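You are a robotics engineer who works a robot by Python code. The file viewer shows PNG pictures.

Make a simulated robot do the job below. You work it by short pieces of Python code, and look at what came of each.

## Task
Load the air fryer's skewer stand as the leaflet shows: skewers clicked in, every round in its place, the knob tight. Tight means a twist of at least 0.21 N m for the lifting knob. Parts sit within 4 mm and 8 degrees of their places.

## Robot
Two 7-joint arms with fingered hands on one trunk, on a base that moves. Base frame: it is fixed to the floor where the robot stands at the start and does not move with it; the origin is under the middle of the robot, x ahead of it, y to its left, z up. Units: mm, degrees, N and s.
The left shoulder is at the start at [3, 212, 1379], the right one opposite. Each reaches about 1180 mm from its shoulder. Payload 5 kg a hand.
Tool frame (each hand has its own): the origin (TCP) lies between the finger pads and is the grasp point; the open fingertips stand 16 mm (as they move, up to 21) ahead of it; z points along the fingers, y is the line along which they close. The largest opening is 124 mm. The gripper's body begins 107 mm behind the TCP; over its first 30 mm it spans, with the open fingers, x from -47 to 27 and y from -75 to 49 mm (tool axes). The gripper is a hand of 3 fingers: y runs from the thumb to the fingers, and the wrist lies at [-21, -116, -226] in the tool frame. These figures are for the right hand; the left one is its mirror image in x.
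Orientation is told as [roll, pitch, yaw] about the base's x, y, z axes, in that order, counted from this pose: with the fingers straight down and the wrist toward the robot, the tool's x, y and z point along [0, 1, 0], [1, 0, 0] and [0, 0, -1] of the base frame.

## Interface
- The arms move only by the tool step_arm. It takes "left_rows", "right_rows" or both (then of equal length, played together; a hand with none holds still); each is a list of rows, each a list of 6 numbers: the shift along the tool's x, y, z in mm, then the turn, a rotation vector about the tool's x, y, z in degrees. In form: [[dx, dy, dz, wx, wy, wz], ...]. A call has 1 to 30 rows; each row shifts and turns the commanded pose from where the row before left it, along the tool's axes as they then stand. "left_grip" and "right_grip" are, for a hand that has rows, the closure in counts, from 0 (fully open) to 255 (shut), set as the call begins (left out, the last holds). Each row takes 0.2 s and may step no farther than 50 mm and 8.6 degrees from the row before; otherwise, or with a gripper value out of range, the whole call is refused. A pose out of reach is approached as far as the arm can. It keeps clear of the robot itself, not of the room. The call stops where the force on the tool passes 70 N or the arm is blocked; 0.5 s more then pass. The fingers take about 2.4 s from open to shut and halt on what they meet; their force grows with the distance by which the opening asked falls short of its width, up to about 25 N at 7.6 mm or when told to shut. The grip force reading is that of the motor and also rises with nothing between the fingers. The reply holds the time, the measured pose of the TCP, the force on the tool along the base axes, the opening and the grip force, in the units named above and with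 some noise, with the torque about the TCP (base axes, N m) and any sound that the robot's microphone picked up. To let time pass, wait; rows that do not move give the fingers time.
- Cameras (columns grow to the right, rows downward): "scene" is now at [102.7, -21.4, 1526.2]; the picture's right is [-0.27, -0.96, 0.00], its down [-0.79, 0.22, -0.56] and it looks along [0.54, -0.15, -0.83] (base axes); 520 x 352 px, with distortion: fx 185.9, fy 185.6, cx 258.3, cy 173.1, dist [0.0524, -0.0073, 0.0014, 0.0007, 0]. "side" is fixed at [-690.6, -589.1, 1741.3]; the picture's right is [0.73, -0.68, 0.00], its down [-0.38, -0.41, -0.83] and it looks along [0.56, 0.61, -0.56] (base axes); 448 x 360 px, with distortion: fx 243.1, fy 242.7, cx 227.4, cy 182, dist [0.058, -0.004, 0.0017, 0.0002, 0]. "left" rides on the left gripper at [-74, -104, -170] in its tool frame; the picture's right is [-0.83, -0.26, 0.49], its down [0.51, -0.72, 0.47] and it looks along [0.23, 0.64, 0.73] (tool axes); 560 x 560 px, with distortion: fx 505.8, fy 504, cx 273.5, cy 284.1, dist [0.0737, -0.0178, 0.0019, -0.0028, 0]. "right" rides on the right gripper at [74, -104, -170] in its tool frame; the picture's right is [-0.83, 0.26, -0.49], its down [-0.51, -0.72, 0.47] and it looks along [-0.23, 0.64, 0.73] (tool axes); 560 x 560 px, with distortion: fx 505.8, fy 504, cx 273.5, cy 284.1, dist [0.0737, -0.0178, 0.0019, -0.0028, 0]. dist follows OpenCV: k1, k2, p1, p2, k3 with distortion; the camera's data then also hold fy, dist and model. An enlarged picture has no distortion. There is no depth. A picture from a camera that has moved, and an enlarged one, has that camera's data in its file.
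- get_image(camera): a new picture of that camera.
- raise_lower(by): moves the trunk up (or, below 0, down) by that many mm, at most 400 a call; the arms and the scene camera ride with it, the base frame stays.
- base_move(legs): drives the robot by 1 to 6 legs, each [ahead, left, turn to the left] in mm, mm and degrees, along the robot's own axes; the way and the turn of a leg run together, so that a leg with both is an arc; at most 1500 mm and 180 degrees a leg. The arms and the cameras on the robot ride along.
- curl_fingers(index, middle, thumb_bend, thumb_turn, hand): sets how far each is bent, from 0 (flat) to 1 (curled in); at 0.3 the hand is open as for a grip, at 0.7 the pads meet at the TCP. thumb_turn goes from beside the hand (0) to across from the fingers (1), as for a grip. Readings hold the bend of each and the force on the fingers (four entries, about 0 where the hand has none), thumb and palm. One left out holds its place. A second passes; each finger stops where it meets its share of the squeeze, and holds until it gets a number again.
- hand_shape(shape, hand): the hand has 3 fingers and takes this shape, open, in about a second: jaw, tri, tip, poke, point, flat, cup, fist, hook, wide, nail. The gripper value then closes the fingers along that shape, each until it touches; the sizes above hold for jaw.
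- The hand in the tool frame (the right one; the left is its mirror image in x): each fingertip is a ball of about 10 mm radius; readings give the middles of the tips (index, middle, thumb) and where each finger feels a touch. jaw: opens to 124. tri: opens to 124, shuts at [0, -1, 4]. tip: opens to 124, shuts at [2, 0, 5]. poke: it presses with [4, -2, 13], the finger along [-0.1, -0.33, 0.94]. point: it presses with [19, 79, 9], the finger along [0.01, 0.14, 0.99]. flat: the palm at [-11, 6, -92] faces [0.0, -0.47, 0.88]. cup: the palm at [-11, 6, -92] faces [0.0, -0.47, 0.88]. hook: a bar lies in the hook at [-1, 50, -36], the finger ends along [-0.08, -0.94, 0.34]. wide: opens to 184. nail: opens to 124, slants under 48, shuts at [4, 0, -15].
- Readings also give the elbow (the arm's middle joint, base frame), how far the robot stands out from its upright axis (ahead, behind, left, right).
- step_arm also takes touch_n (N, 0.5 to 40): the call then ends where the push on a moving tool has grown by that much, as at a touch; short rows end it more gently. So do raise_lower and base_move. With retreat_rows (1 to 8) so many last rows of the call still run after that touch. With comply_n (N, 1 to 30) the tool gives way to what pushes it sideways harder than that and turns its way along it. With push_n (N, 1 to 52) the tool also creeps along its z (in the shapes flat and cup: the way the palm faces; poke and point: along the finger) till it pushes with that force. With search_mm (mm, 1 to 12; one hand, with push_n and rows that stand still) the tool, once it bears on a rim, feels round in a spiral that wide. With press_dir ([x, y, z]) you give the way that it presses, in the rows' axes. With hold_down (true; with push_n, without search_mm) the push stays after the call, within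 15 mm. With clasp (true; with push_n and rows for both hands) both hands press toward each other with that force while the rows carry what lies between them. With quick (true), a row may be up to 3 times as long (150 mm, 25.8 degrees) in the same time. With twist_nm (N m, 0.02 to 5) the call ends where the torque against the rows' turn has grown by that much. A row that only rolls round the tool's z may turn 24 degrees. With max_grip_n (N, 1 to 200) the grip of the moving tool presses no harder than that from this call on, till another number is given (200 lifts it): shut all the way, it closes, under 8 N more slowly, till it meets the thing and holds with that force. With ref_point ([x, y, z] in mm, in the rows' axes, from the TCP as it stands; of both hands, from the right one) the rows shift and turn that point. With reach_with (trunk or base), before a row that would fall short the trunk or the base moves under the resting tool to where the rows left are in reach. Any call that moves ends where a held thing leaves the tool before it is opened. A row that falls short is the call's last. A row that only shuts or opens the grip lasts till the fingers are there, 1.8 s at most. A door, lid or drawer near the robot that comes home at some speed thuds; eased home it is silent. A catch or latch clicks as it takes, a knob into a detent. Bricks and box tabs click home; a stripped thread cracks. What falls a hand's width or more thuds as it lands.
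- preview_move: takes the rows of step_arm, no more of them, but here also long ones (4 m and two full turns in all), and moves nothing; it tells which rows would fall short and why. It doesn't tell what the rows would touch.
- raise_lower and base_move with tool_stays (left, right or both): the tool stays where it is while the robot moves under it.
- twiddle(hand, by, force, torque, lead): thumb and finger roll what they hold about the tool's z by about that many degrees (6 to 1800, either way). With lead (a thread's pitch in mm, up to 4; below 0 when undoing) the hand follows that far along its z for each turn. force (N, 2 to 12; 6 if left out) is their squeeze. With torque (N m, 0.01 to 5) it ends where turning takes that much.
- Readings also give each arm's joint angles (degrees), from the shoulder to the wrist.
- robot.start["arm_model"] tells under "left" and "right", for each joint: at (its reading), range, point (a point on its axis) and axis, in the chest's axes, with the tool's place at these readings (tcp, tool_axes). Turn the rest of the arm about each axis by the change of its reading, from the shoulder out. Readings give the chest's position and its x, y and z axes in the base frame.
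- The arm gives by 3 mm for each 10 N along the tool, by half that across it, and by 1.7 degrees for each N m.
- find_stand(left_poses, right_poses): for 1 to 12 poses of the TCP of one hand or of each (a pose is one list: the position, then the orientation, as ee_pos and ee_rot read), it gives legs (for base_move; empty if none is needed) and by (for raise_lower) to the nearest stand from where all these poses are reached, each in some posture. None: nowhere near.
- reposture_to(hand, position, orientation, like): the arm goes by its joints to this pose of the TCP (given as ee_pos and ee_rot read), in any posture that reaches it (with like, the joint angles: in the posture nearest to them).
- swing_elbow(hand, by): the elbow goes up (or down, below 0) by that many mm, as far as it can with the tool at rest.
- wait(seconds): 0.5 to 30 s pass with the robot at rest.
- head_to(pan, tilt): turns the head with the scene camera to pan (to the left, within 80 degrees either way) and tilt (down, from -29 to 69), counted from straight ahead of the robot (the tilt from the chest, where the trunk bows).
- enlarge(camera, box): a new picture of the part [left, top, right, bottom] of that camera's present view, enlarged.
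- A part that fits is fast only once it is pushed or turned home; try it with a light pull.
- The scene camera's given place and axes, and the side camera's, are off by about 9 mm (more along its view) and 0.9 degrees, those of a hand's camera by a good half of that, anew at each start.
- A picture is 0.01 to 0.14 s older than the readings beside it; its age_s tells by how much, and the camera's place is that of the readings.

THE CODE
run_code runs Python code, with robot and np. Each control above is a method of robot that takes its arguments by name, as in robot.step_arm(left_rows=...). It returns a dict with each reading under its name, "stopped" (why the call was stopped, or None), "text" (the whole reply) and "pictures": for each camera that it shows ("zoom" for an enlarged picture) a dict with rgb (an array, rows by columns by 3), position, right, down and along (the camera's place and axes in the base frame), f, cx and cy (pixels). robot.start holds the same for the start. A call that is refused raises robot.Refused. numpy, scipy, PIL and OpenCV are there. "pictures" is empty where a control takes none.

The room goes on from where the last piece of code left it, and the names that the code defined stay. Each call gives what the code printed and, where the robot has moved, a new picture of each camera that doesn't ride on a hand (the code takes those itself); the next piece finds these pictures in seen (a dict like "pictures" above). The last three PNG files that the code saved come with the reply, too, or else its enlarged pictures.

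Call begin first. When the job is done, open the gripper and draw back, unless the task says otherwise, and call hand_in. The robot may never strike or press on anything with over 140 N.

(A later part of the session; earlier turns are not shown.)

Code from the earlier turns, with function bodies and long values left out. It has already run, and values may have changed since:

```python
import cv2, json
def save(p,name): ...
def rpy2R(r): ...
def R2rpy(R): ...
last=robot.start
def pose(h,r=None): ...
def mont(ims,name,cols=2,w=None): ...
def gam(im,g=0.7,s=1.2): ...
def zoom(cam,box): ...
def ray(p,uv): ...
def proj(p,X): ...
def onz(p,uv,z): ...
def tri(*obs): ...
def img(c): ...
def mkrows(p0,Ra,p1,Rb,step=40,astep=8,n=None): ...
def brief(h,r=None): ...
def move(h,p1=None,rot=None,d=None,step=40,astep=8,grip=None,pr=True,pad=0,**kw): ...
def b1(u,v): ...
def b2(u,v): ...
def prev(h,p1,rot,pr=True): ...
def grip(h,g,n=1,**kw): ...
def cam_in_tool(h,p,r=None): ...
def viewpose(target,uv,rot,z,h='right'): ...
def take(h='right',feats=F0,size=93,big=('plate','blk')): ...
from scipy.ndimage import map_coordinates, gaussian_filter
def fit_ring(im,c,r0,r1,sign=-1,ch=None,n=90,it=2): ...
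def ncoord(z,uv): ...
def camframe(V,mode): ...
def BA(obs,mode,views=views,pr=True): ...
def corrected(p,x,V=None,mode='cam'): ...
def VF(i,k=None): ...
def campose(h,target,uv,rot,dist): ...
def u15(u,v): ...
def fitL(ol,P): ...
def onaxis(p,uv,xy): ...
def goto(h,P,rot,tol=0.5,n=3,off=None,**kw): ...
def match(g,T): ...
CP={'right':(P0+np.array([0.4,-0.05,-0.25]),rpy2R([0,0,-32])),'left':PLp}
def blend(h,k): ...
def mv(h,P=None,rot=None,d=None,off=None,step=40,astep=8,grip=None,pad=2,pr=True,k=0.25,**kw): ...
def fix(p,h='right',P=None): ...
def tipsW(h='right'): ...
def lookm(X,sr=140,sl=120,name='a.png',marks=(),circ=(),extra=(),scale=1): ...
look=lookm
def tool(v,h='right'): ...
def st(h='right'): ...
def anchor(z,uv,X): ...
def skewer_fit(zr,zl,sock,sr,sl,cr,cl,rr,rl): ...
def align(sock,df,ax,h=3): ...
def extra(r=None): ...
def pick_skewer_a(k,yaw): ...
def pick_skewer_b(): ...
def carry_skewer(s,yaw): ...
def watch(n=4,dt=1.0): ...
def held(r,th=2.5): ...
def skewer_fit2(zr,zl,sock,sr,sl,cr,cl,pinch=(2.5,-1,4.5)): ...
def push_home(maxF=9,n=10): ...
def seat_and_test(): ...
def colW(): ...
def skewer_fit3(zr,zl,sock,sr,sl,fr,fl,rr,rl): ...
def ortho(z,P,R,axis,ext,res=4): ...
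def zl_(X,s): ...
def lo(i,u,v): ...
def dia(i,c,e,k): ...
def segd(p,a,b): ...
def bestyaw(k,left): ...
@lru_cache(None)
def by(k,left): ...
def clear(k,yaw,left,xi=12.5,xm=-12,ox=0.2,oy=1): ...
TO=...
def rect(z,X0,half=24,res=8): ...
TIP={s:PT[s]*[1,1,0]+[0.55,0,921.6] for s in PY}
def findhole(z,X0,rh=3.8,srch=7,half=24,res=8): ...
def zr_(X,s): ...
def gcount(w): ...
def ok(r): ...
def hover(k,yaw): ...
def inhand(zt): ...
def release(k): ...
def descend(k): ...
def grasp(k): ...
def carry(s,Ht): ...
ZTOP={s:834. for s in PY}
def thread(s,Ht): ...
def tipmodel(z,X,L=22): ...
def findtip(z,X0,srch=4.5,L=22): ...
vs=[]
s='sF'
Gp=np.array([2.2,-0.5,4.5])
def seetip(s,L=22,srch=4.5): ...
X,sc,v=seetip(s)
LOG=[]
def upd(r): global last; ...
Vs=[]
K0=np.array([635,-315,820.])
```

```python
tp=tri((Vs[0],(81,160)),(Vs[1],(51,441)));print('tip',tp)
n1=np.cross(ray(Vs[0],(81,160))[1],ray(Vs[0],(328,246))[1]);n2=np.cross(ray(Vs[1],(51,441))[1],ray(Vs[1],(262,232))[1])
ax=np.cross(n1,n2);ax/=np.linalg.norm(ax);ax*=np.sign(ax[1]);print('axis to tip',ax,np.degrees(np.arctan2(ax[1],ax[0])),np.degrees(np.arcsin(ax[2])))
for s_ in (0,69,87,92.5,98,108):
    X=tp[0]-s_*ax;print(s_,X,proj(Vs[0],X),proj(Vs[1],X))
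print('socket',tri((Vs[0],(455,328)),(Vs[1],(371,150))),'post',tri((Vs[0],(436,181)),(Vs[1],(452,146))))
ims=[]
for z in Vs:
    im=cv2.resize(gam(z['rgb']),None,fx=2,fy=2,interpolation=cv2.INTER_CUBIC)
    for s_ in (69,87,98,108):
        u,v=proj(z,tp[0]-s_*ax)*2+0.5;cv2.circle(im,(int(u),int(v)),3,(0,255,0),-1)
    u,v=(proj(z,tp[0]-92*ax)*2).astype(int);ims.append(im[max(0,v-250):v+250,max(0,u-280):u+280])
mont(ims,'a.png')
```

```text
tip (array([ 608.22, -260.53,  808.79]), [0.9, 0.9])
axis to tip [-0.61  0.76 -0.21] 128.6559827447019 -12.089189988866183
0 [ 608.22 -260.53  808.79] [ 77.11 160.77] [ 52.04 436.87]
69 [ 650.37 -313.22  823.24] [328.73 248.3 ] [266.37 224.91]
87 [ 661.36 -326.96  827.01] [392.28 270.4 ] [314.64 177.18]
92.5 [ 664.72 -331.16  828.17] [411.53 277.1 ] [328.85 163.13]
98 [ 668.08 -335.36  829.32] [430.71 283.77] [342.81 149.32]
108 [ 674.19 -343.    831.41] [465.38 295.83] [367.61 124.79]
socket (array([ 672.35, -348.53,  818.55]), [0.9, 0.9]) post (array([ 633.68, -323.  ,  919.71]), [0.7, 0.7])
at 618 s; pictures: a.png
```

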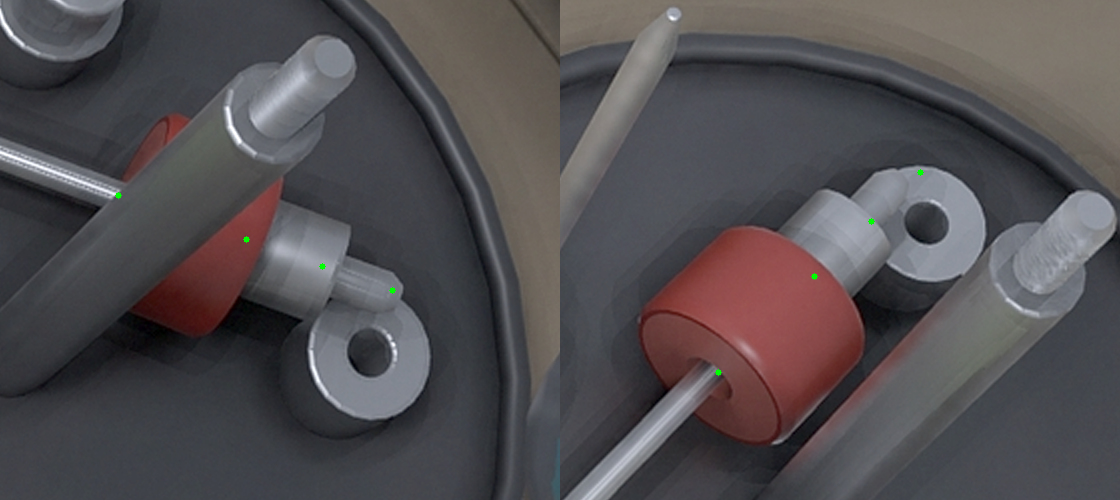

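```python
pe=tri((Vs[0],(470.4,298.8)),(Vs[1],(360,129)));print('peg end',pe,np.linalg.norm(pe[0]-tp[0]))
dz=np.array([0,0.6,1.5])
AXf=(tp[0]-pe[0]);AXf/=np.linalg.norm(AXf);COL=pe[0]+dz+15.2*AXf;print(AXf,np.degrees(np.arctan2(AXf[1],AXf[0])),np.degrees(np.arcsin(AXf[2])),COL)
Gc=np.array([1.8,0,4.7])
grip('right',gcount(25),n=5)
rot=[10,0,39]
r=mv('right',COL+[0,0,135],rot,off=Gc,step=25,astep=6);print(r['stands out'],r['right_elbow'])
r=mv('right',COL+[0,0,28],off=Gc,step=5,touch_n=2.5,pad=4);print(r['stands out'],r['right_elbow'])
zs=look(COL+[0,0,10],140,93,marks=[COL,COL-15.2*AXf,COL-5.3*AXf,COL+5.3*AXf,np.r_[TIP['sF'][:2],821]])
```

```text
peg end (array([ 677.05, -343.89,  824.87]), [1.4, 1.4]) 109.29386362034951
[-0.63  0.76 -0.15] 129.5452994368826 -8.458039591538714 [ 667.48 -331.7   824.13]
right t=622.8 pos=[667.1, -334.4, 963.8] rot=[9.9, 0.0, 39.2] F=[-0.3, 0.5, 0.0] T=[-0.03, 0.01, -0.04] w=24.1 gf=0.0 stop=None 
[738.0, 260.0, 770.0, 698.0] [180.3, -412.9, 1106.4]
right t=628.1 pos=[668.3, -333.4, 855.7] rot=[9.9, -0.1, 39.2] F=[0.2, -0.9, 0.8] T=[-0.01, 0.01, -0.01] w=24.1 gf=0.1 stop=None 
[739.0, 260.0, 770.0, 695.0] [178.6, -390.7, 1072.8]
at 628 s; pictures: scene, side, a.png
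```

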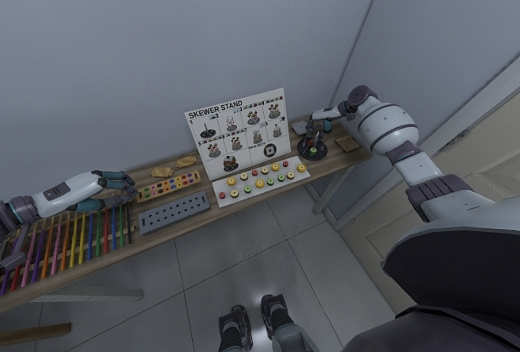

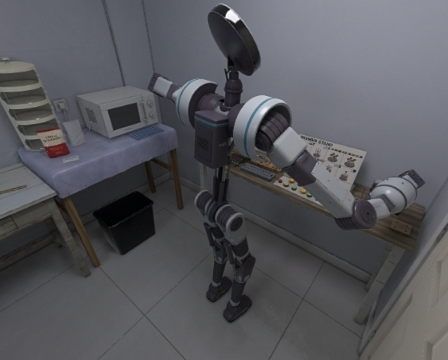

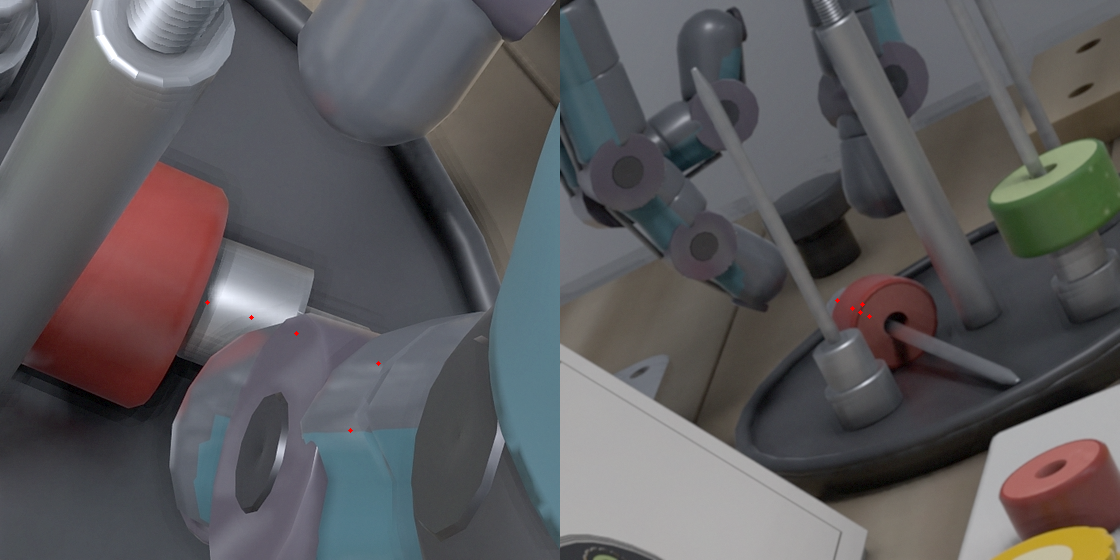

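```python
COL=COL+0.5*AXf
hz=np.array([AXf[0],AXf[1],0]);hz/=np.linalg.norm(hz)
r=grip('right',gcount(18.5),n=5);print(r['right_grip_width'],r['right_fingertips'],r['right_ee_pos'])
ok(mv('right',COL-4*hz+[0,0,16],off=Gc,step=4,pr=False))
r=mv('right',COL-4*hz+[0,0,4.5],off=Gc,step=1.2,touch_n=2,pad=3,pr=False);st();print(extra())
zs=look(COL+[0,0,3],140,93,marks=[COL],name='a.png')
```

```text
16.4 [[2.6, 18.2, 5.4], [-12.6, -5.1, -56.7], [0.3, -20.5, 4.2]] [668.3, -333.4, 855.7]
right t=634.4 pos=[671.9, -336.1, 832.7] rot=[9.9, -0.1, 39.2] F=[-0.1, 0.2, 0.0] T=[-0.01, 0.0, 0.01] w=16.4 gf=0.1 stop=None ff [0.1, 0.0, 0.0, 0.0, 0.4, 0.1] tips [[2.6, 18.2, 5.4], [-12.6, -5.1, -56.7], [0.3, -20.5, 4.2]] meanF [-0.36, 0.05, 0.26]
{'right_touch': [None, None, [-5.7, -13.8, 9.9]]}
at 634 s; pictures: scene, side, a.png
```

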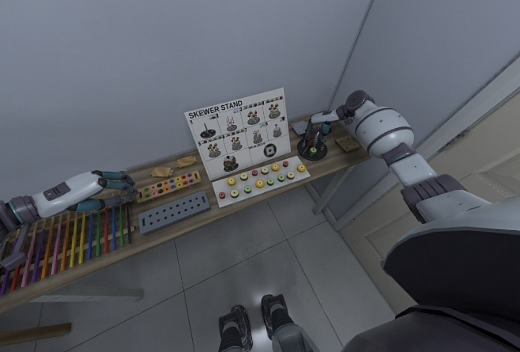

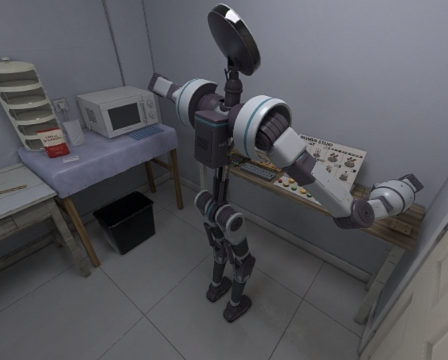

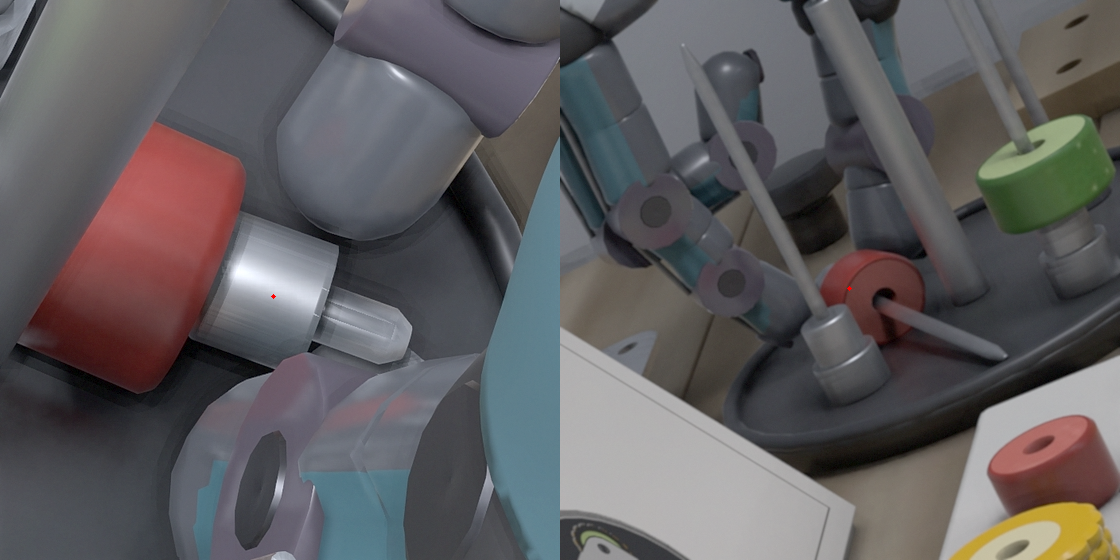

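```python
r=mv('right',COL+1*hz+[0,0,3],off=Gc,step=1,pad=2,pr=False,k=0);st();print(extra())
r=mv('right',COL+6*hz+[0,0,0],off=Gc,step=1,pad=3,pr=False,k=0,touch_n=3);st();print(extra())
zs=look(COL+[0,0,3],140,93,marks=[COL],name='a.png')
r=mv('right',COL+[0,0,1],off=Gc,step=1.5,pad=3,pr=False,k=0);st();print(extra())
zs=look(COL+[0,0,3],140,93,marks=[COL],name='b.png')
```

```text
right t=636.1 pos=[669.0, -334.0, 831.3] rot=[9.9, -0.1, 39.2] F=[0.0, 0.3, -0.3] T=[-0.01, 0.03, -0.02] w=16.4 gf=0.1 stop=None ff [0.1, 0.1, 0.0, 0.1, 0.0, 0.1] tips [[2.6, 18.2, 5.4], [-12.6, -5.1, -56.7], [0.3, -20.5, 4.2]] meanF [0.37, 0.15, 0.28]
{}
right t=638.1 pos=[664.8, -329.2, 828.3] rot=[9.9, -0.1, 39.2] F=[0.8, -0.7, 0.3] T=[0.01, -0.03, 0.0] w=16.4 gf=0.0 stop=None ff [0.2, 0.0, 0.1, 0.0, 0.0, 0.1] tips [[2.6, 18.2, 5.4], [-12.6, -5.1, -56.7], [0.3, -20.5, 4.2]] meanF [0.59, 0.18, -0.48]
{}
right t=639.8 pos=[669.5, -334.8, 829.5] rot=[9.9, -0.1, 39.2] F=[0.6, -0.5, 0.7] T=[-0.02, -0.02, 0.02] w=16.4 gf=0.1 stop=None ff [0.0, 0.1, 0.0, 0.0, 0.1, 0.0] tips [[2.6, 18.2, 5.4], [-12.6, -5.1, -56.7], [0.3, -20.5, 4.2]] meanF [0.33, -0.1, -0.06]
{}
at 640 s; pictures: scene, side, a.png, b.png
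```

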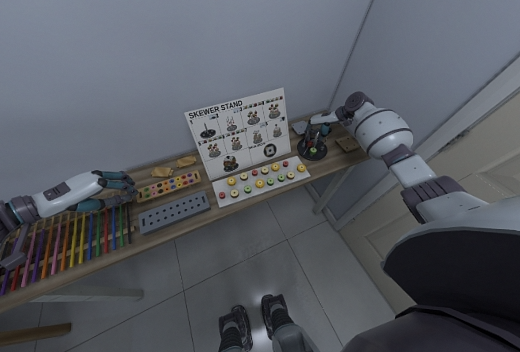

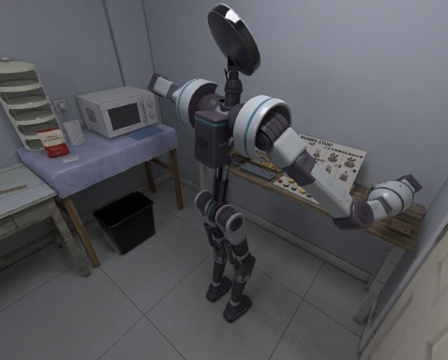

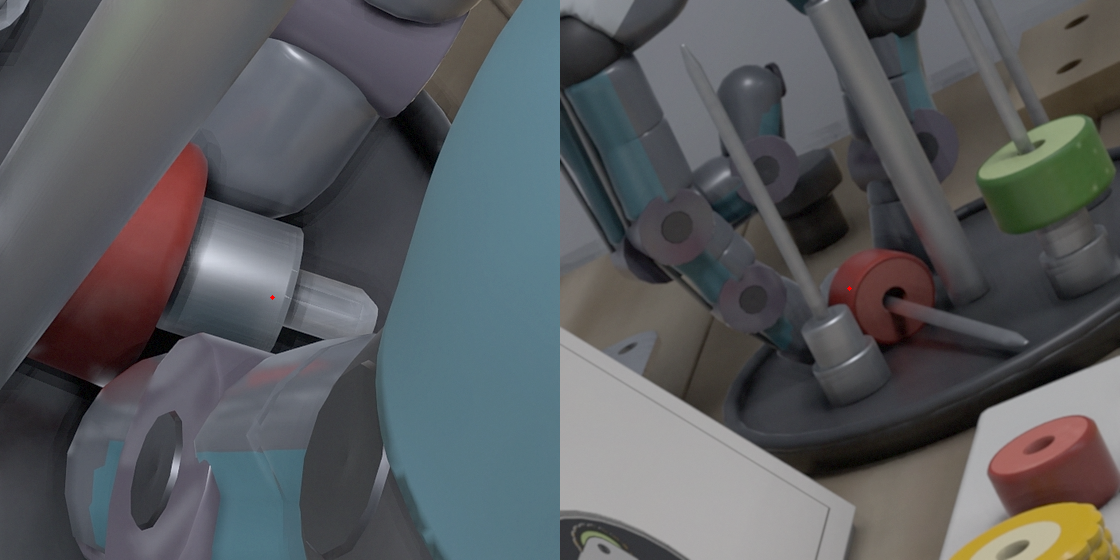

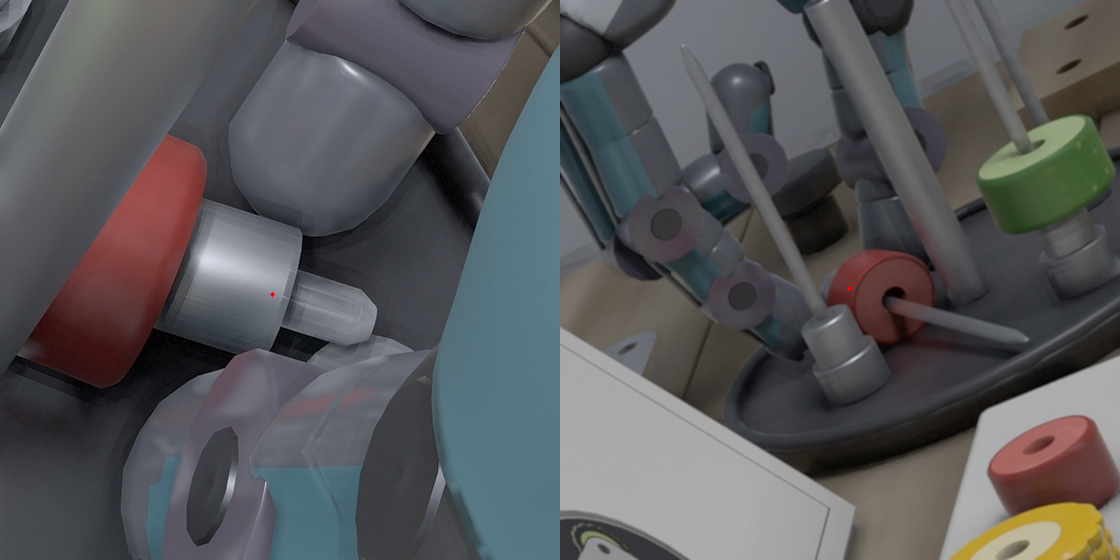

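```python
yv=np.array([hz[1],-hz[0],0])
COL=COL+3.7*hz+1.0*yv+[0,0,-1.5]
r=mv('right',COL-1.6*hz+0.8*yv,off=Gc,step=1,pad=3,pr=False,k=0,touch_n=2.5);st();print(extra())
r=grip('right',240,n=8,max_grip_n=7);st();print(extra(),'jump',pose('right')[0]-CP['right'][0])
zs=look(COL+[0,0,3],140,93,marks=[COL],name='a.png')
```

```text
right t=641.4 pos=[668.6, -331.1, 826.2] rot=[9.9, 0.0, 39.2] F=[-0.6, -0.4, 1.5] T=[-0.06, 0.0, -0.01] w=16.4 gf=0.1 stop=None ff [0.0, 0.1, 0.0, 0.0, 0.8, 0.1] tips [[2.6, 18.2, 5.4], [-12.6, -5.1, -56.7], [0.3, -20.5, 4.2]] meanF [-0.23, -0.23, 1.22]
{'right_touch': [None, None, [-8.9, -22.1, 15.0]]}
right t=644.0 pos=[668.3, -331.2, 826.4] rot=[9.9, -0.1, 39.2] F=[-1.7, -0.1, 0.0] T=[-0.01, 0.0, -0.01] w=10.1 gf=5.1 stop=None ff [2.9, 0.0, 0.0, 0.0, 4.6, 0.1] tips [[3.0, 14.4, 5.4], [-12.2, -4.0, -68.1], [0.6, -15.6, 4.2]] meanF [-0.91, -0.31, 0.26]
{'right_touch': [[3.1, 6.2, 4.9], None, [-1.3, -8.3, 3.4]]} jump [-0.54 -0.64 -0.48]
at 644 s; pictures: scene, side, a.png
```

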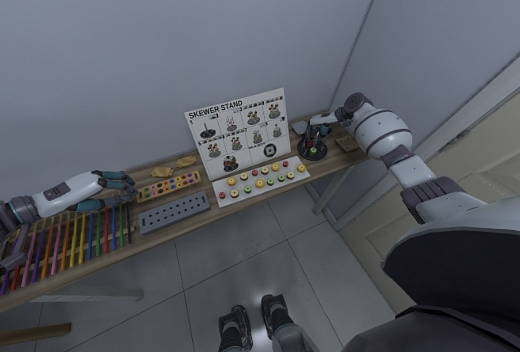

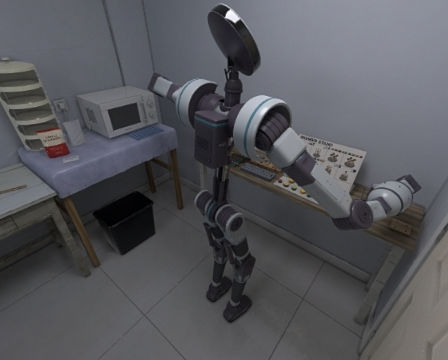

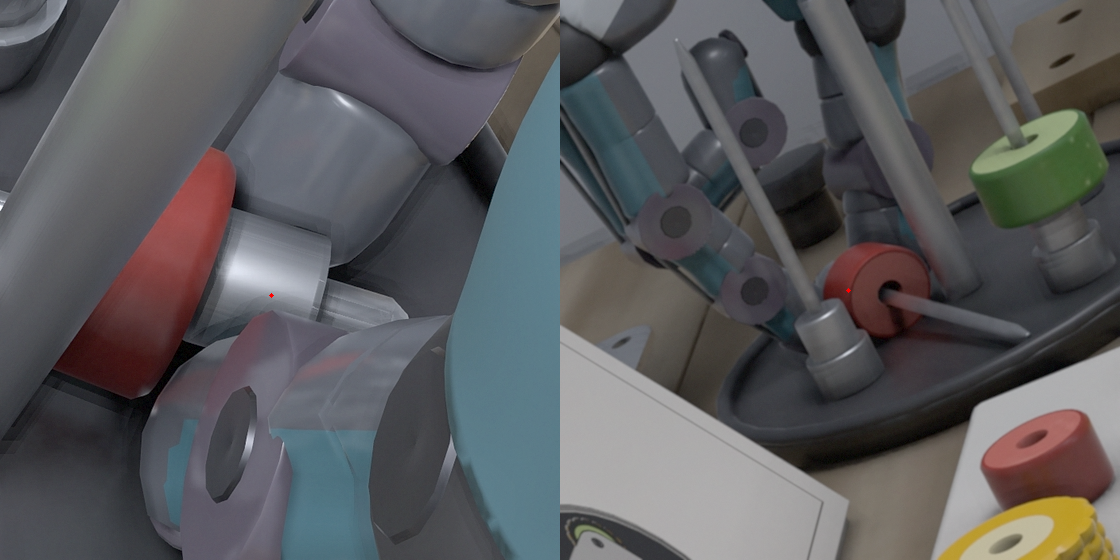

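```python
rod=CP['right'][1].T@np.r_[hz[:2]*0.99,-0.14];print(rod)
held(mv('right',colW()+[0,0,5]+0.8*hz,off=Gc,step=1.5,pr=False,k=0),2);st();print(extra())
held(mv('right',colW()+[0,0,3],[19,0,39],off=Gc,step=1.5,astep=1.5,pr=False,k=0),2);st();print(extra())
held(upd(robot.wait(seconds=2)),2);print(extra(),last['right_finger forces'],last['stands out'])
zs=look(colW()+25*hz,200,93,marks=[colW()+s*CP['right'][1]@rod for s in (-13.5,0,94)],name='a.png')
```

```text
[ 0.95 -0.01  0.31]
right t=646.0 pos=[668.9, -330.6, 831.6] rot=[9.9, -0.1, 39.2] F=[0.7, -0.4, -0.3] T=[-0.01, 0.0, 0.01] w=11.8 gf=3.4 stop=None ff [2.4, 0.0, 0.0, 0.0, 2.4, 0.1] tips [[2.8, 14.6, 4.3], [-12.7, -4.2, -65.1], [-0.2, -16.1, 3.2]] meanF [0.11, -0.14, -0.31]
{'right_touch': [[1.9, 6.7, 4.7], None, [1.1, -6.7, 2.9]]}
right t=647.9 pos=[668.9, -331.2, 833.6] rot=[19.1, -0.2, 39.1] F=[-0.4, -0.4, -1.2] T=[-0.01, -0.02, 0.01] w=11.8 gf=2.8 stop=None ff [2.6, 0.1, 0.0, 0.0, 2.4, 0.1] tips [[2.8, 14.6, 4.3], [-12.7, -4.2, -65.1], [-0.2, -16.1, 3.2]] meanF [0.04, -0.23, -0.69]
{'right_touch': [[2.1, 6.6, 3.9], None, [1.3, -6.4, 3.2]]}
{'right_touch': [[1.4, 7.3, 4.3], None, [0.7, -7.5, 3.2]]} [2.5, 0.1, 0.0, 0.0, 2.4, 0.0] [748.0, 260.0, 770.0, 712.0]
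at 650 s; pictures: scene, side, a.png
```

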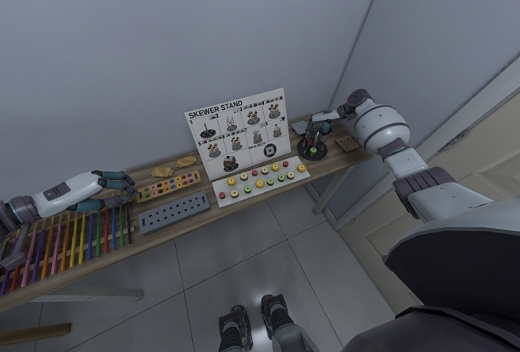

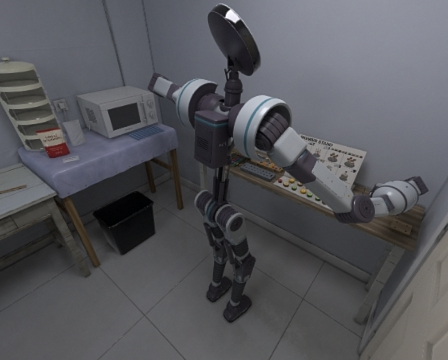

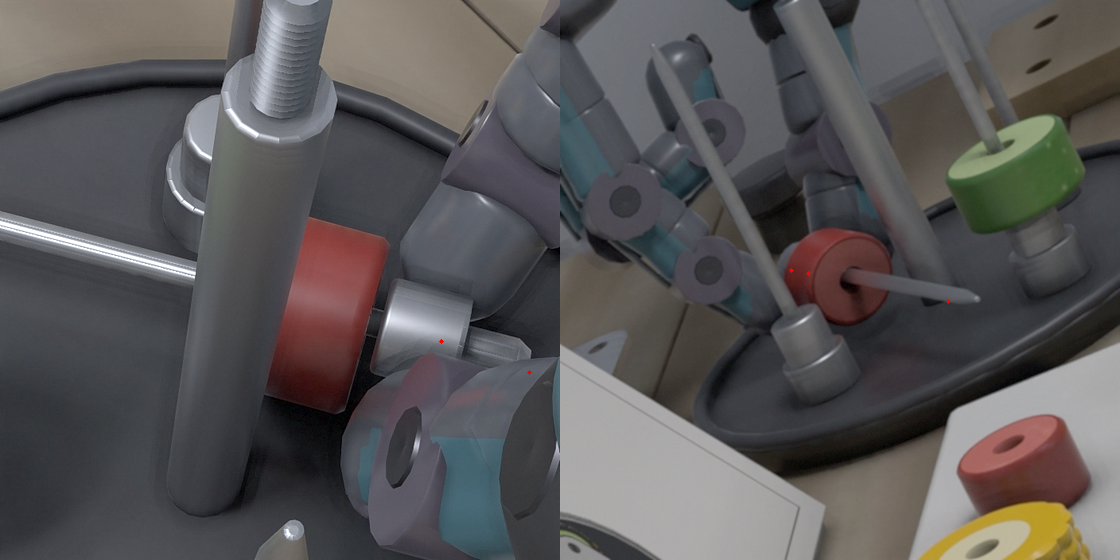

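```python
r=grip('right',250,n=6,max_grip_n=7);st();print(extra(),'jump',pose('right')[0]-CP['right'][0])
held(upd(robot.wait(seconds=3)),2);st();print(extra())
zs=look(colW()+25*hz,200,93,marks=[colW()+s*CP['right'][1]@rod for s in (-13.5,0,94)],name='a.png')
```

```text
right t=655.1 pos=[669.0, -331.3, 833.5] rot=[19.0, -0.2, 39.0] F=[-0.6, -0.5, -0.2] T=[0.01, 0.04, -0.02] w=13.4 gf=3.5 stop=None ff [2.4, 0.0, 0.0, 0.1, 2.3, 0.0] tips [[2.8, 14.6, 4.3], [-12.7, -4.2, -65.1], [-0.2, -16.1, 3.2]] meanF [0.02, -0.19, -0.3]
{'right_touch': [[2.5, 7.0, 3.2], None, [1.1, -6.3, 3.3]]} jump [ 0.26 -0.86 -0.92]
right t=658.2 pos=[669.0, -331.3, 833.5] rot=[19.0, -0.2, 39.0] F=[-0.8, 0.5, -0.6] T=[-0.02, -0.03, -0.01] w=11.6 gf=2.9 stop=None ff [2.4, 0.0, 0.1, 0.1, 2.5, 0.0] tips [[2.8, 14.6, 4.3], [-12.7, -4.2, -65.1], [0.7, -15.8, 3.9]] meanF [0.08, 0.14, -0.4]
{'right_touch': [[2.0, 6.7, 4.3], None, [1.4, -6.6, 2.5]]}
at 659 s; pictures: scene, side, a.png
```

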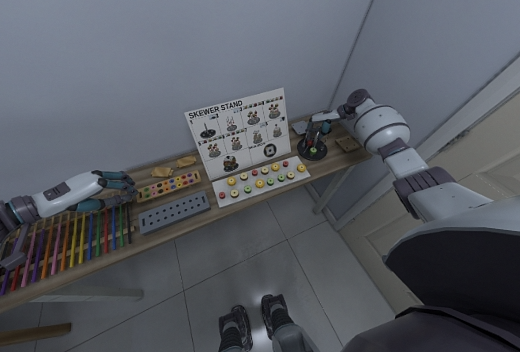

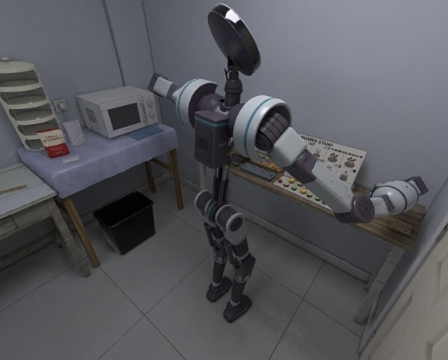

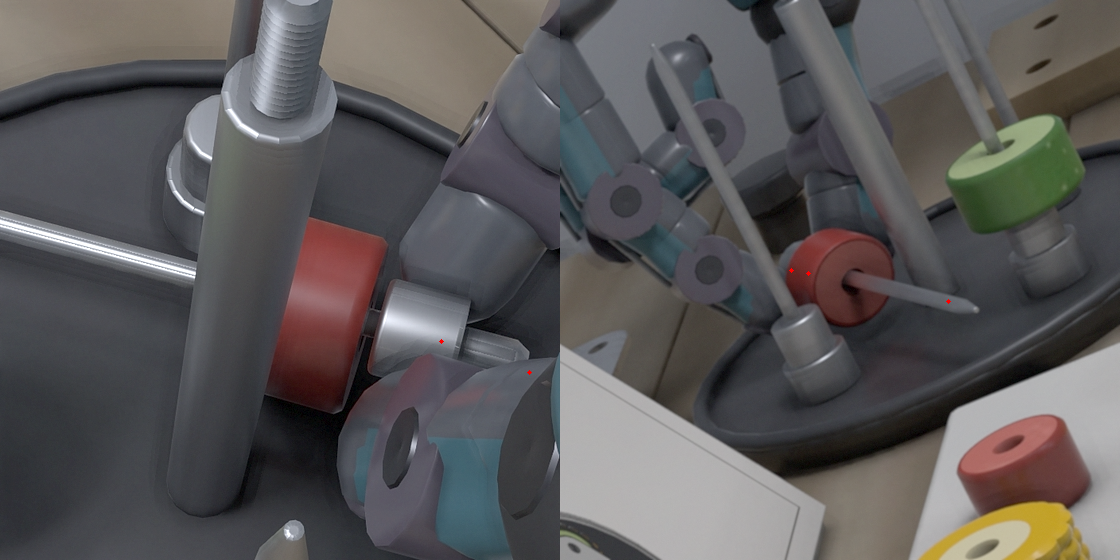

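```python
r=grip('right',255,n=6,max_grip_n=11) if False else upd(robot.step_arm(right_rows=[[0.]*6]*6,max_grip_n=11));st();print(extra(),'jump',pose('right')[0]-CP['right'][0])
held(upd(robot.wait(seconds=1.5)),1.5);st();print(extra())
zs=look(colW()+25*hz,200,93,marks=[colW()+s*CP['right'][1]@rod for s in (-13.5,0,94)],name='a.png')
```

```text
right t=661.5 pos=[669.0, -331.3, 833.6] rot=[19.0, -0.2, 39.0] F=[-0.4, 0.3, -0.2] T=[0.03, -0.03, -0.02] w=12.2 gf=5.2 stop=None ff [4.0, 0.0, 0.1, 0.0, 4.1, 0.1] tips [[2.8, 14.0, 4.6], [-11.7, -3.9, -68.0], [-0.3, -15.9, 3.9]] meanF [-0.11, 0.0, -0.43]
{'right_touch': [[1.6, 6.1, 3.9], None, [0.7, -7.2, 2.3]]} jump [ 0.26 -0.86 -0.82]
right t=663.0 pos=[669.0, -331.3, 833.6] rot=[19.0, -0.2, 39.0] F=[-0.5, -0.8, -0.6] T=[0.01, 0.02, 0.01] w=12.2 gf=4.4 stop=None ff [4.1, 0.0, 0.0, 0.0, 4.0, 0.0] tips [[2.8, 14.0, 4.6], [-11.7, -3.9, -68.0], [-0.3, -15.9, 3.9]] meanF [0.13, 0.02, -0.21]
{'right_touch': [[2.4, 5.7, 3.7], None, [0.4, -6.8, 3.0]]}
at 663 s; pictures: scene, side, a.png
```

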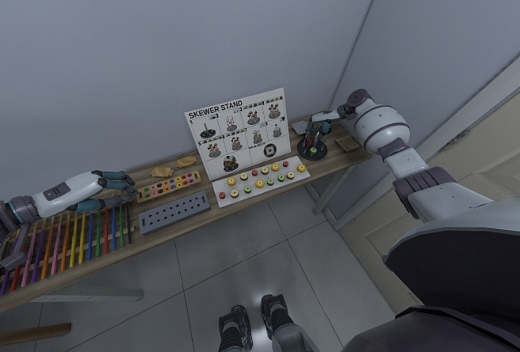

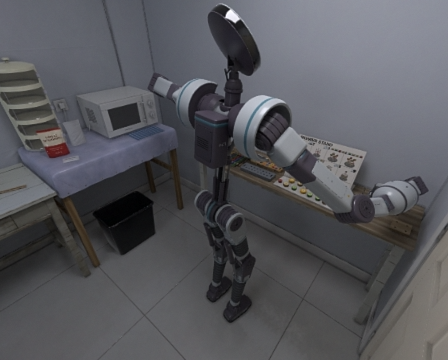

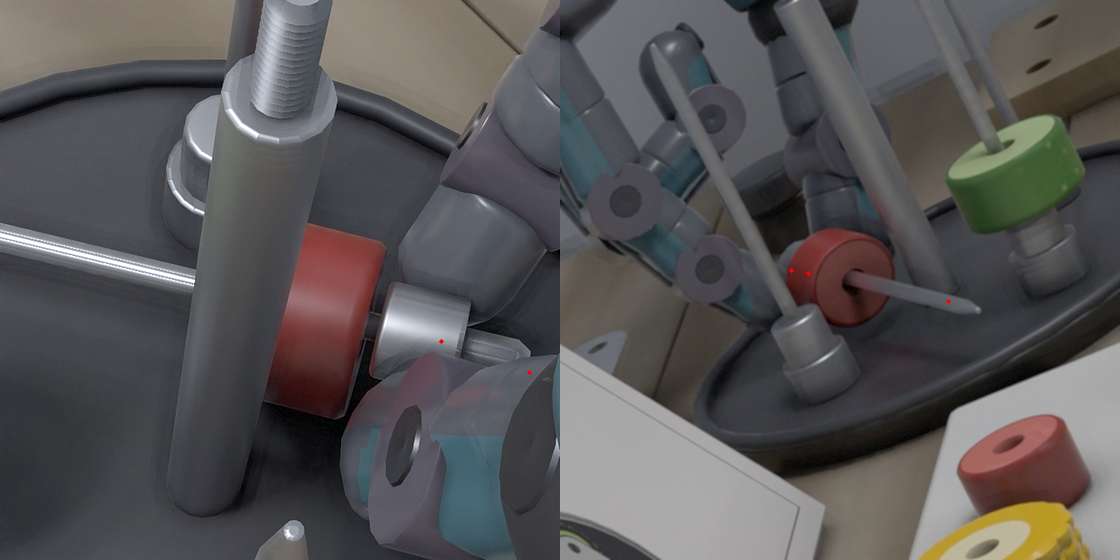

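```python
upd(robot.step_arm(right_rows=[[0.]*6]*6,max_grip_n=17));st();print(extra())
z0=look(colW()+25*hz,200,93,name='a.png')
held(upd(robot.wait(seconds=6)),1.5);st();print(extra())
z1=look(colW()+25*hz,200,93,name='a.png',extra=[gam(z['rgb']) for z in z0])
```

```text
right t=665.3 pos=[669.0, -331.3, 833.6] rot=[19.0, -0.2, 39.0] F=[0.1, 0.0, -0.3] T=[0.0, -0.01, -0.01] w=9.6 gf=7.6 stop=None ff [6.1, 0.0, 0.0, 0.0, 6.2, 0.0] tips [[2.8, 14.0, 4.6], [-11.7, -3.3, -69.9], [0.4, -15.2, 3.4]] meanF [0.09, -0.07, -0.32]
{'right_touch': [[2.1, 6.8, 4.4], None, [1.3, -7.1, 2.5]]}
right t=671.4 pos=[669.0, -331.3, 833.5] rot=[19.0, -0.2, 39.0] F=[-0.4, -0.2, -0.3] T=[0.02, -0.03, 0.03] w=9.6 gf=8.0 stop=None ff [6.2, 0.0, 0.1, 0.0, 6.3, 0.1] tips [[2.8, 14.0, 4.6], [-12.5, -2.8, -71.4], [0.4, -15.2, 3.4]] meanF [-0.06, 0.01, -0.37]
{'right_touch': [[2.1, 7.2, 4.3], None, [0.5, -7.0, 2.6]]}
at 672 s; pictures: scene, side, a.png
```

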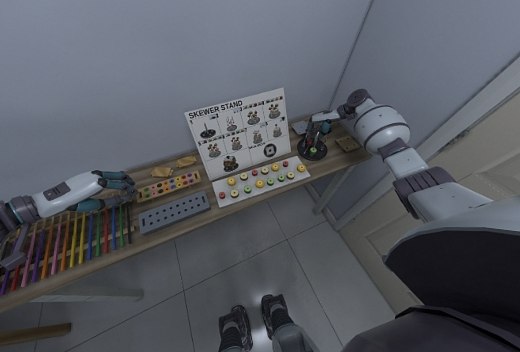

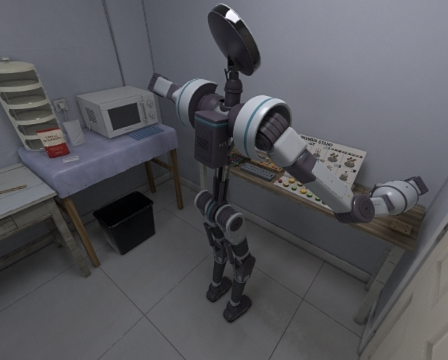

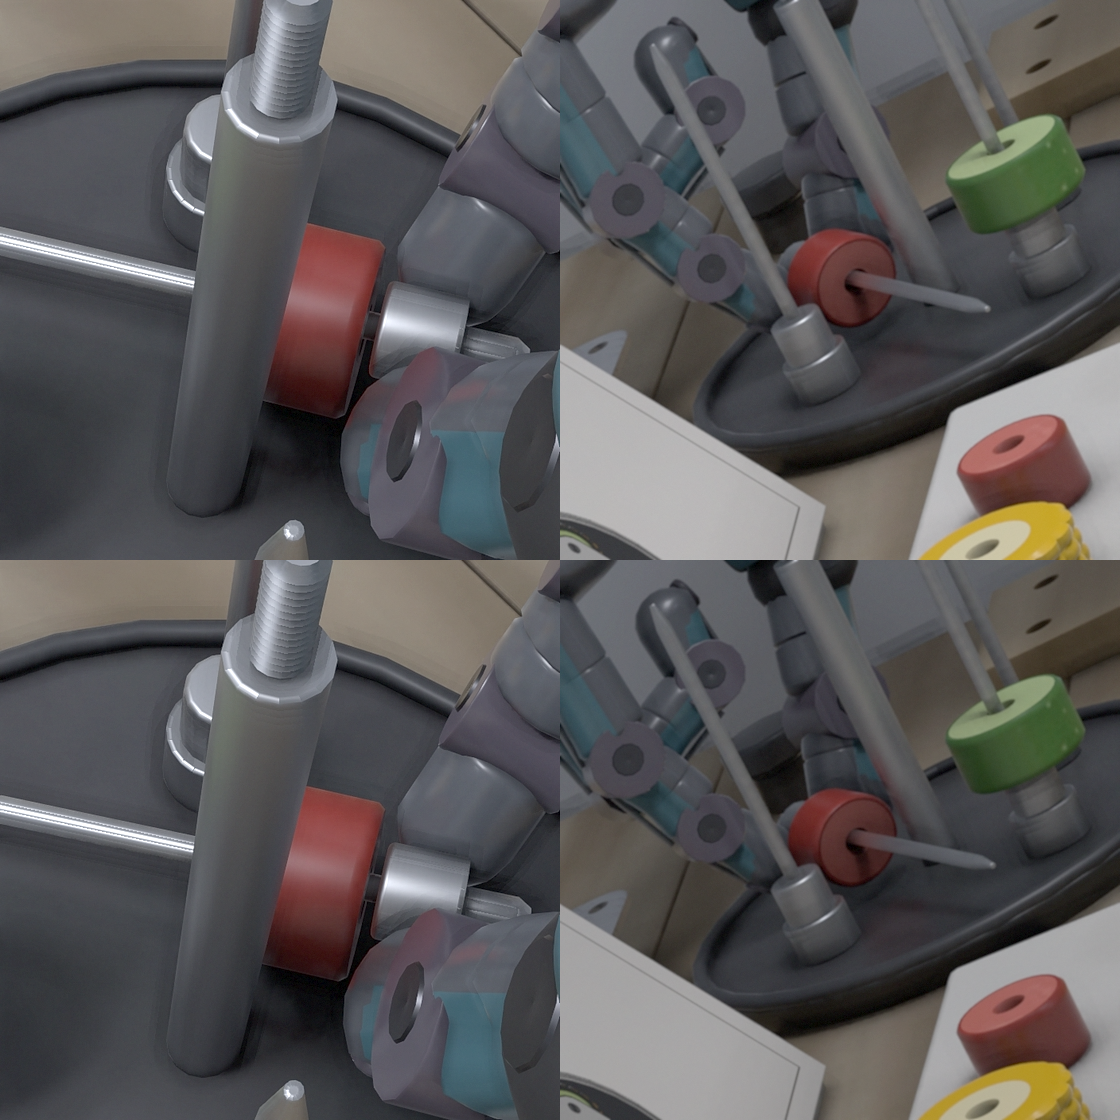

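```python
held(mv('right',d=[0,0,115],step=5,pr=False),3);print(extra(),last['stands out'])
held(mv('right',[560,-400,945],[19,0,15],off=Gc,step=8,astep=3,pr=False),3);print(extra(),last['stands out'])
held(mv('right',[532,-422,935],[19,0,3],off=Gc,step=8,astep=3,pr=False),3)
held(mv('right',[532,-422,840],off=Gc,step=6,pr=False,touch_n=3),3);st();print(extra(),last['stands out'])
zs=look(colW()+[0,40,0],340,130,marks=[colW()+s*CP['right'][1]@rod for s in (-13.5,0,94)],name='a.png')
```

```text
{'right_touch': [[1.7, 6.9, 4.6], None, [1.5, -6.6, 2.9]]} [749.0, 260.0, 770.0, 718.0]
{'right_touch': [[1.6, 7.3, 4.5], None, [0.5, -7.3, 2.5]]} [629.0, 260.0, 770.0, 762.0]
right t=687.6 pos=[532.5, -425.3, 845.3] rot=[19.2, 0.3, 3.0] F=[-0.4, 0.7, 0.2] T=[-0.06, 0.01, 0.04] w=11.0 gf=7.7 stop=None ff [6.3, 0.0, 0.0, 0.1, 6.4, 0.0] tips [[2.8, 14.0, 4.6], [-12.5, -2.8, -71.4], [0.7, -14.7, 3.4]] meanF [-0.18, -0.13, -0.52]
{'right_touch': [[1.9, 6.6, 3.9], None, [1.1, -6.7, 2.9]]} [590.0, 260.0, 770.0, 757.0]
at 688 s; pictures: scene, side, a.png
```

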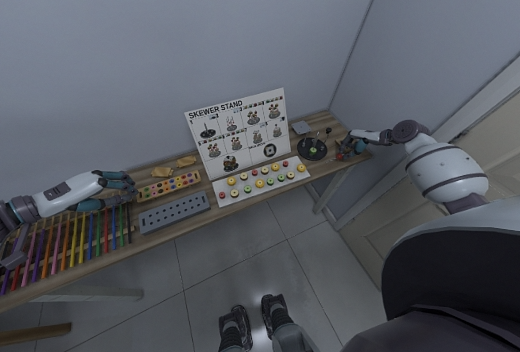

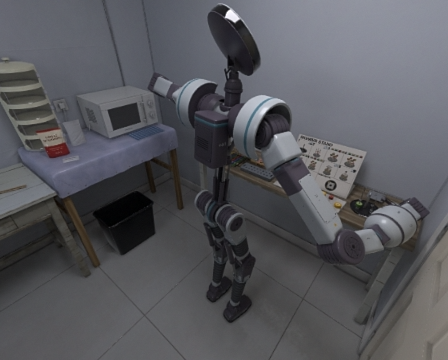

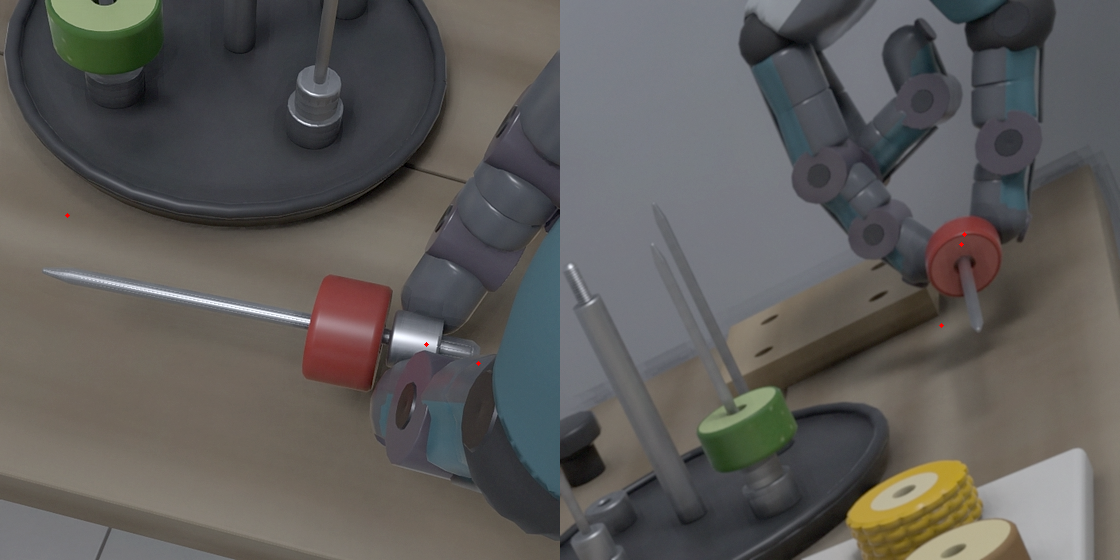

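```python
held(mv('right',[532,-422,817],off=Gc,step=3,pr=False,touch_n=3),3);st();print(extra())
for th in (0,-20):
    r=held(mv('right',[532,-422,816],[th,0,3],off=Gc,step=2,astep=1.6,pr=False,touch_n=4),3);st();print(extra(),r['stands out'])
zs=look(colW()+[0,30,0],300,130,name='a.png')
```

```text
right t=689.9 pos=[533.0, -425.0, 821.6] rot=[19.2, 0.3, 3.0] F=[-0.1, 0.1, -0.6] T=[-0.05, 0.0, -0.04] w=11.7 gf=7.8 stop=None ff [6.6, 0.0, 0.0, 0.1, 6.7, 0.0] tips [[2.7, 12.5, 4.8], [-12.5, -2.8, -71.4], [1.4, -16.2, 3.1]] meanF [0.38, 0.2, -0.41]
{'right_touch': [[2.0, 5.6, 3.9], None, [1.9, -7.1, 3.3]]}
right t=692.9 pos=[531.9, -426.1, 821.3] rot=[-0.2, -0.2, 2.9] F=[-0.1, 0.8, -0.8] T=[0.02, -0.01, -0.02] w=11.7 gf=7.0 stop=None ff [6.6, 0.1, 0.1, 0.0, 6.6, 0.0] tips [[2.7, 12.5, 4.8], [-12.5, -2.8, -71.4], [1.4, -16.2, 3.1]] meanF [0.02, 0.01, 0.08]
{'right_touch': [[1.9, 5.4, 4.0], None, [1.1, -7.5, 2.8]]} [587.0, 260.0, 770.0, 673.0]
right t=696.0 pos=[531.2, -421.1, 821.7] rot=[-19.9, 0.1, 2.8] F=[-0.2, 0.0, 0.9] T=[0.01, -0.04, -0.03] w=11.7 gf=7.4 stop=None ff [6.4, 0.0, 0.0, 0.1, 6.4, 0.1] tips [[2.7, 12.5, 4.8], [-12.5, -2.8, -71.4], [1.4, -16.2, 3.1]] meanF [0.01, -0.4, -0.15]
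{'right_touch': [[2.2, 7.0, 2.0], None, [1.5, -7.5, 2.5]]} [585.0, 260.0, 770.0, 646.0]
at 696 s; pictures: scene, side, a.png
```

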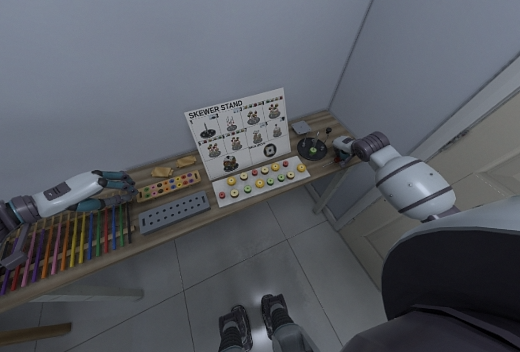

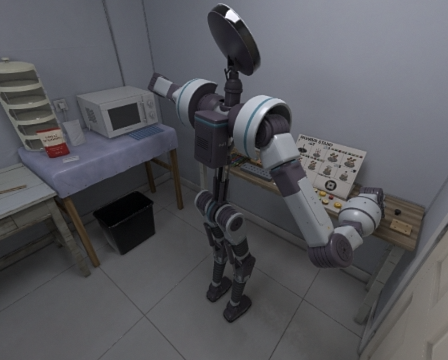

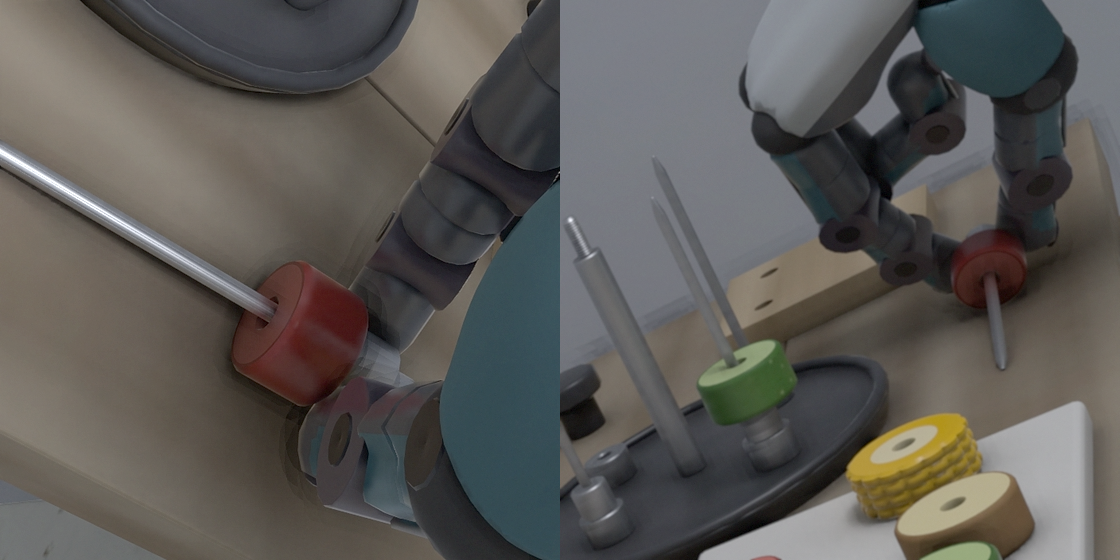

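```python
for th in (-35,-48):
    r=held(mv('right',[532,-422,816],[th,0,3],off=Gc,step=2,astep=1.6,pr=False,touch_n=4),3);st();print(extra(),r['stands out'],r['right_elbow'],r['right_joint angles'])
zs=look(colW()+[0,30,0],300,130,name='a.png')
```

```text
right t=698.9 pos=[532.3, -420.3, 821.6] rot=[-34.8, -0.1, 2.6] F=[-0.4, 1.5, -0.4] T=[-0.02, 0.02, -0.01] w=11.5 gf=7.5 stop=None ff [6.2, 0.1, 0.0, 0.0, 6.4, 0.0] tips [[2.7, 12.5, 4.8], [-12.5, -2.8, -71.4], [0.4, -16.2, 3.0]] meanF [0.05, -0.06, -0.38]
{'right_touch': [[1.0, 5.9, 2.9], None, [1.6, -7.3, 2.8]]} [584.0, 260.0, 770.0, 617.0] [-27.1, -379.3, 1023.0] [-4.1, 41.5, 0.0, 107.6, 2.3, -60.7, 6.2]
right t=701.3 pos=[532.3, -418.6, 820.4] rot=[-48.0, 0.1, 3.2] F=[-0.3, -0.3, 0.2] T=[0.03, -0.02, -0.02] w=11.5 gf=7.9 stop=None ff [6.1, 0.1, 0.1, 0.1, 6.2, 0.0] tips [[2.7, 12.5, 4.8], [-12.5, -2.8, -71.4], [0.4, -16.2, 3.0]] meanF [0.18, 0.04, 0.34]
{'right_touch': [[1.8, 6.8, 2.8], None, [0.0, -6.9, 2.8]]} [583.0, 260.0, 770.0, 598.0] [-26.3, -359.2, 1005.8] [-3.3, 38.7, -4.5, 107.3, -14.8, -62.4, 6.9]
at 701 s; pictures: scene, side, a.png
```

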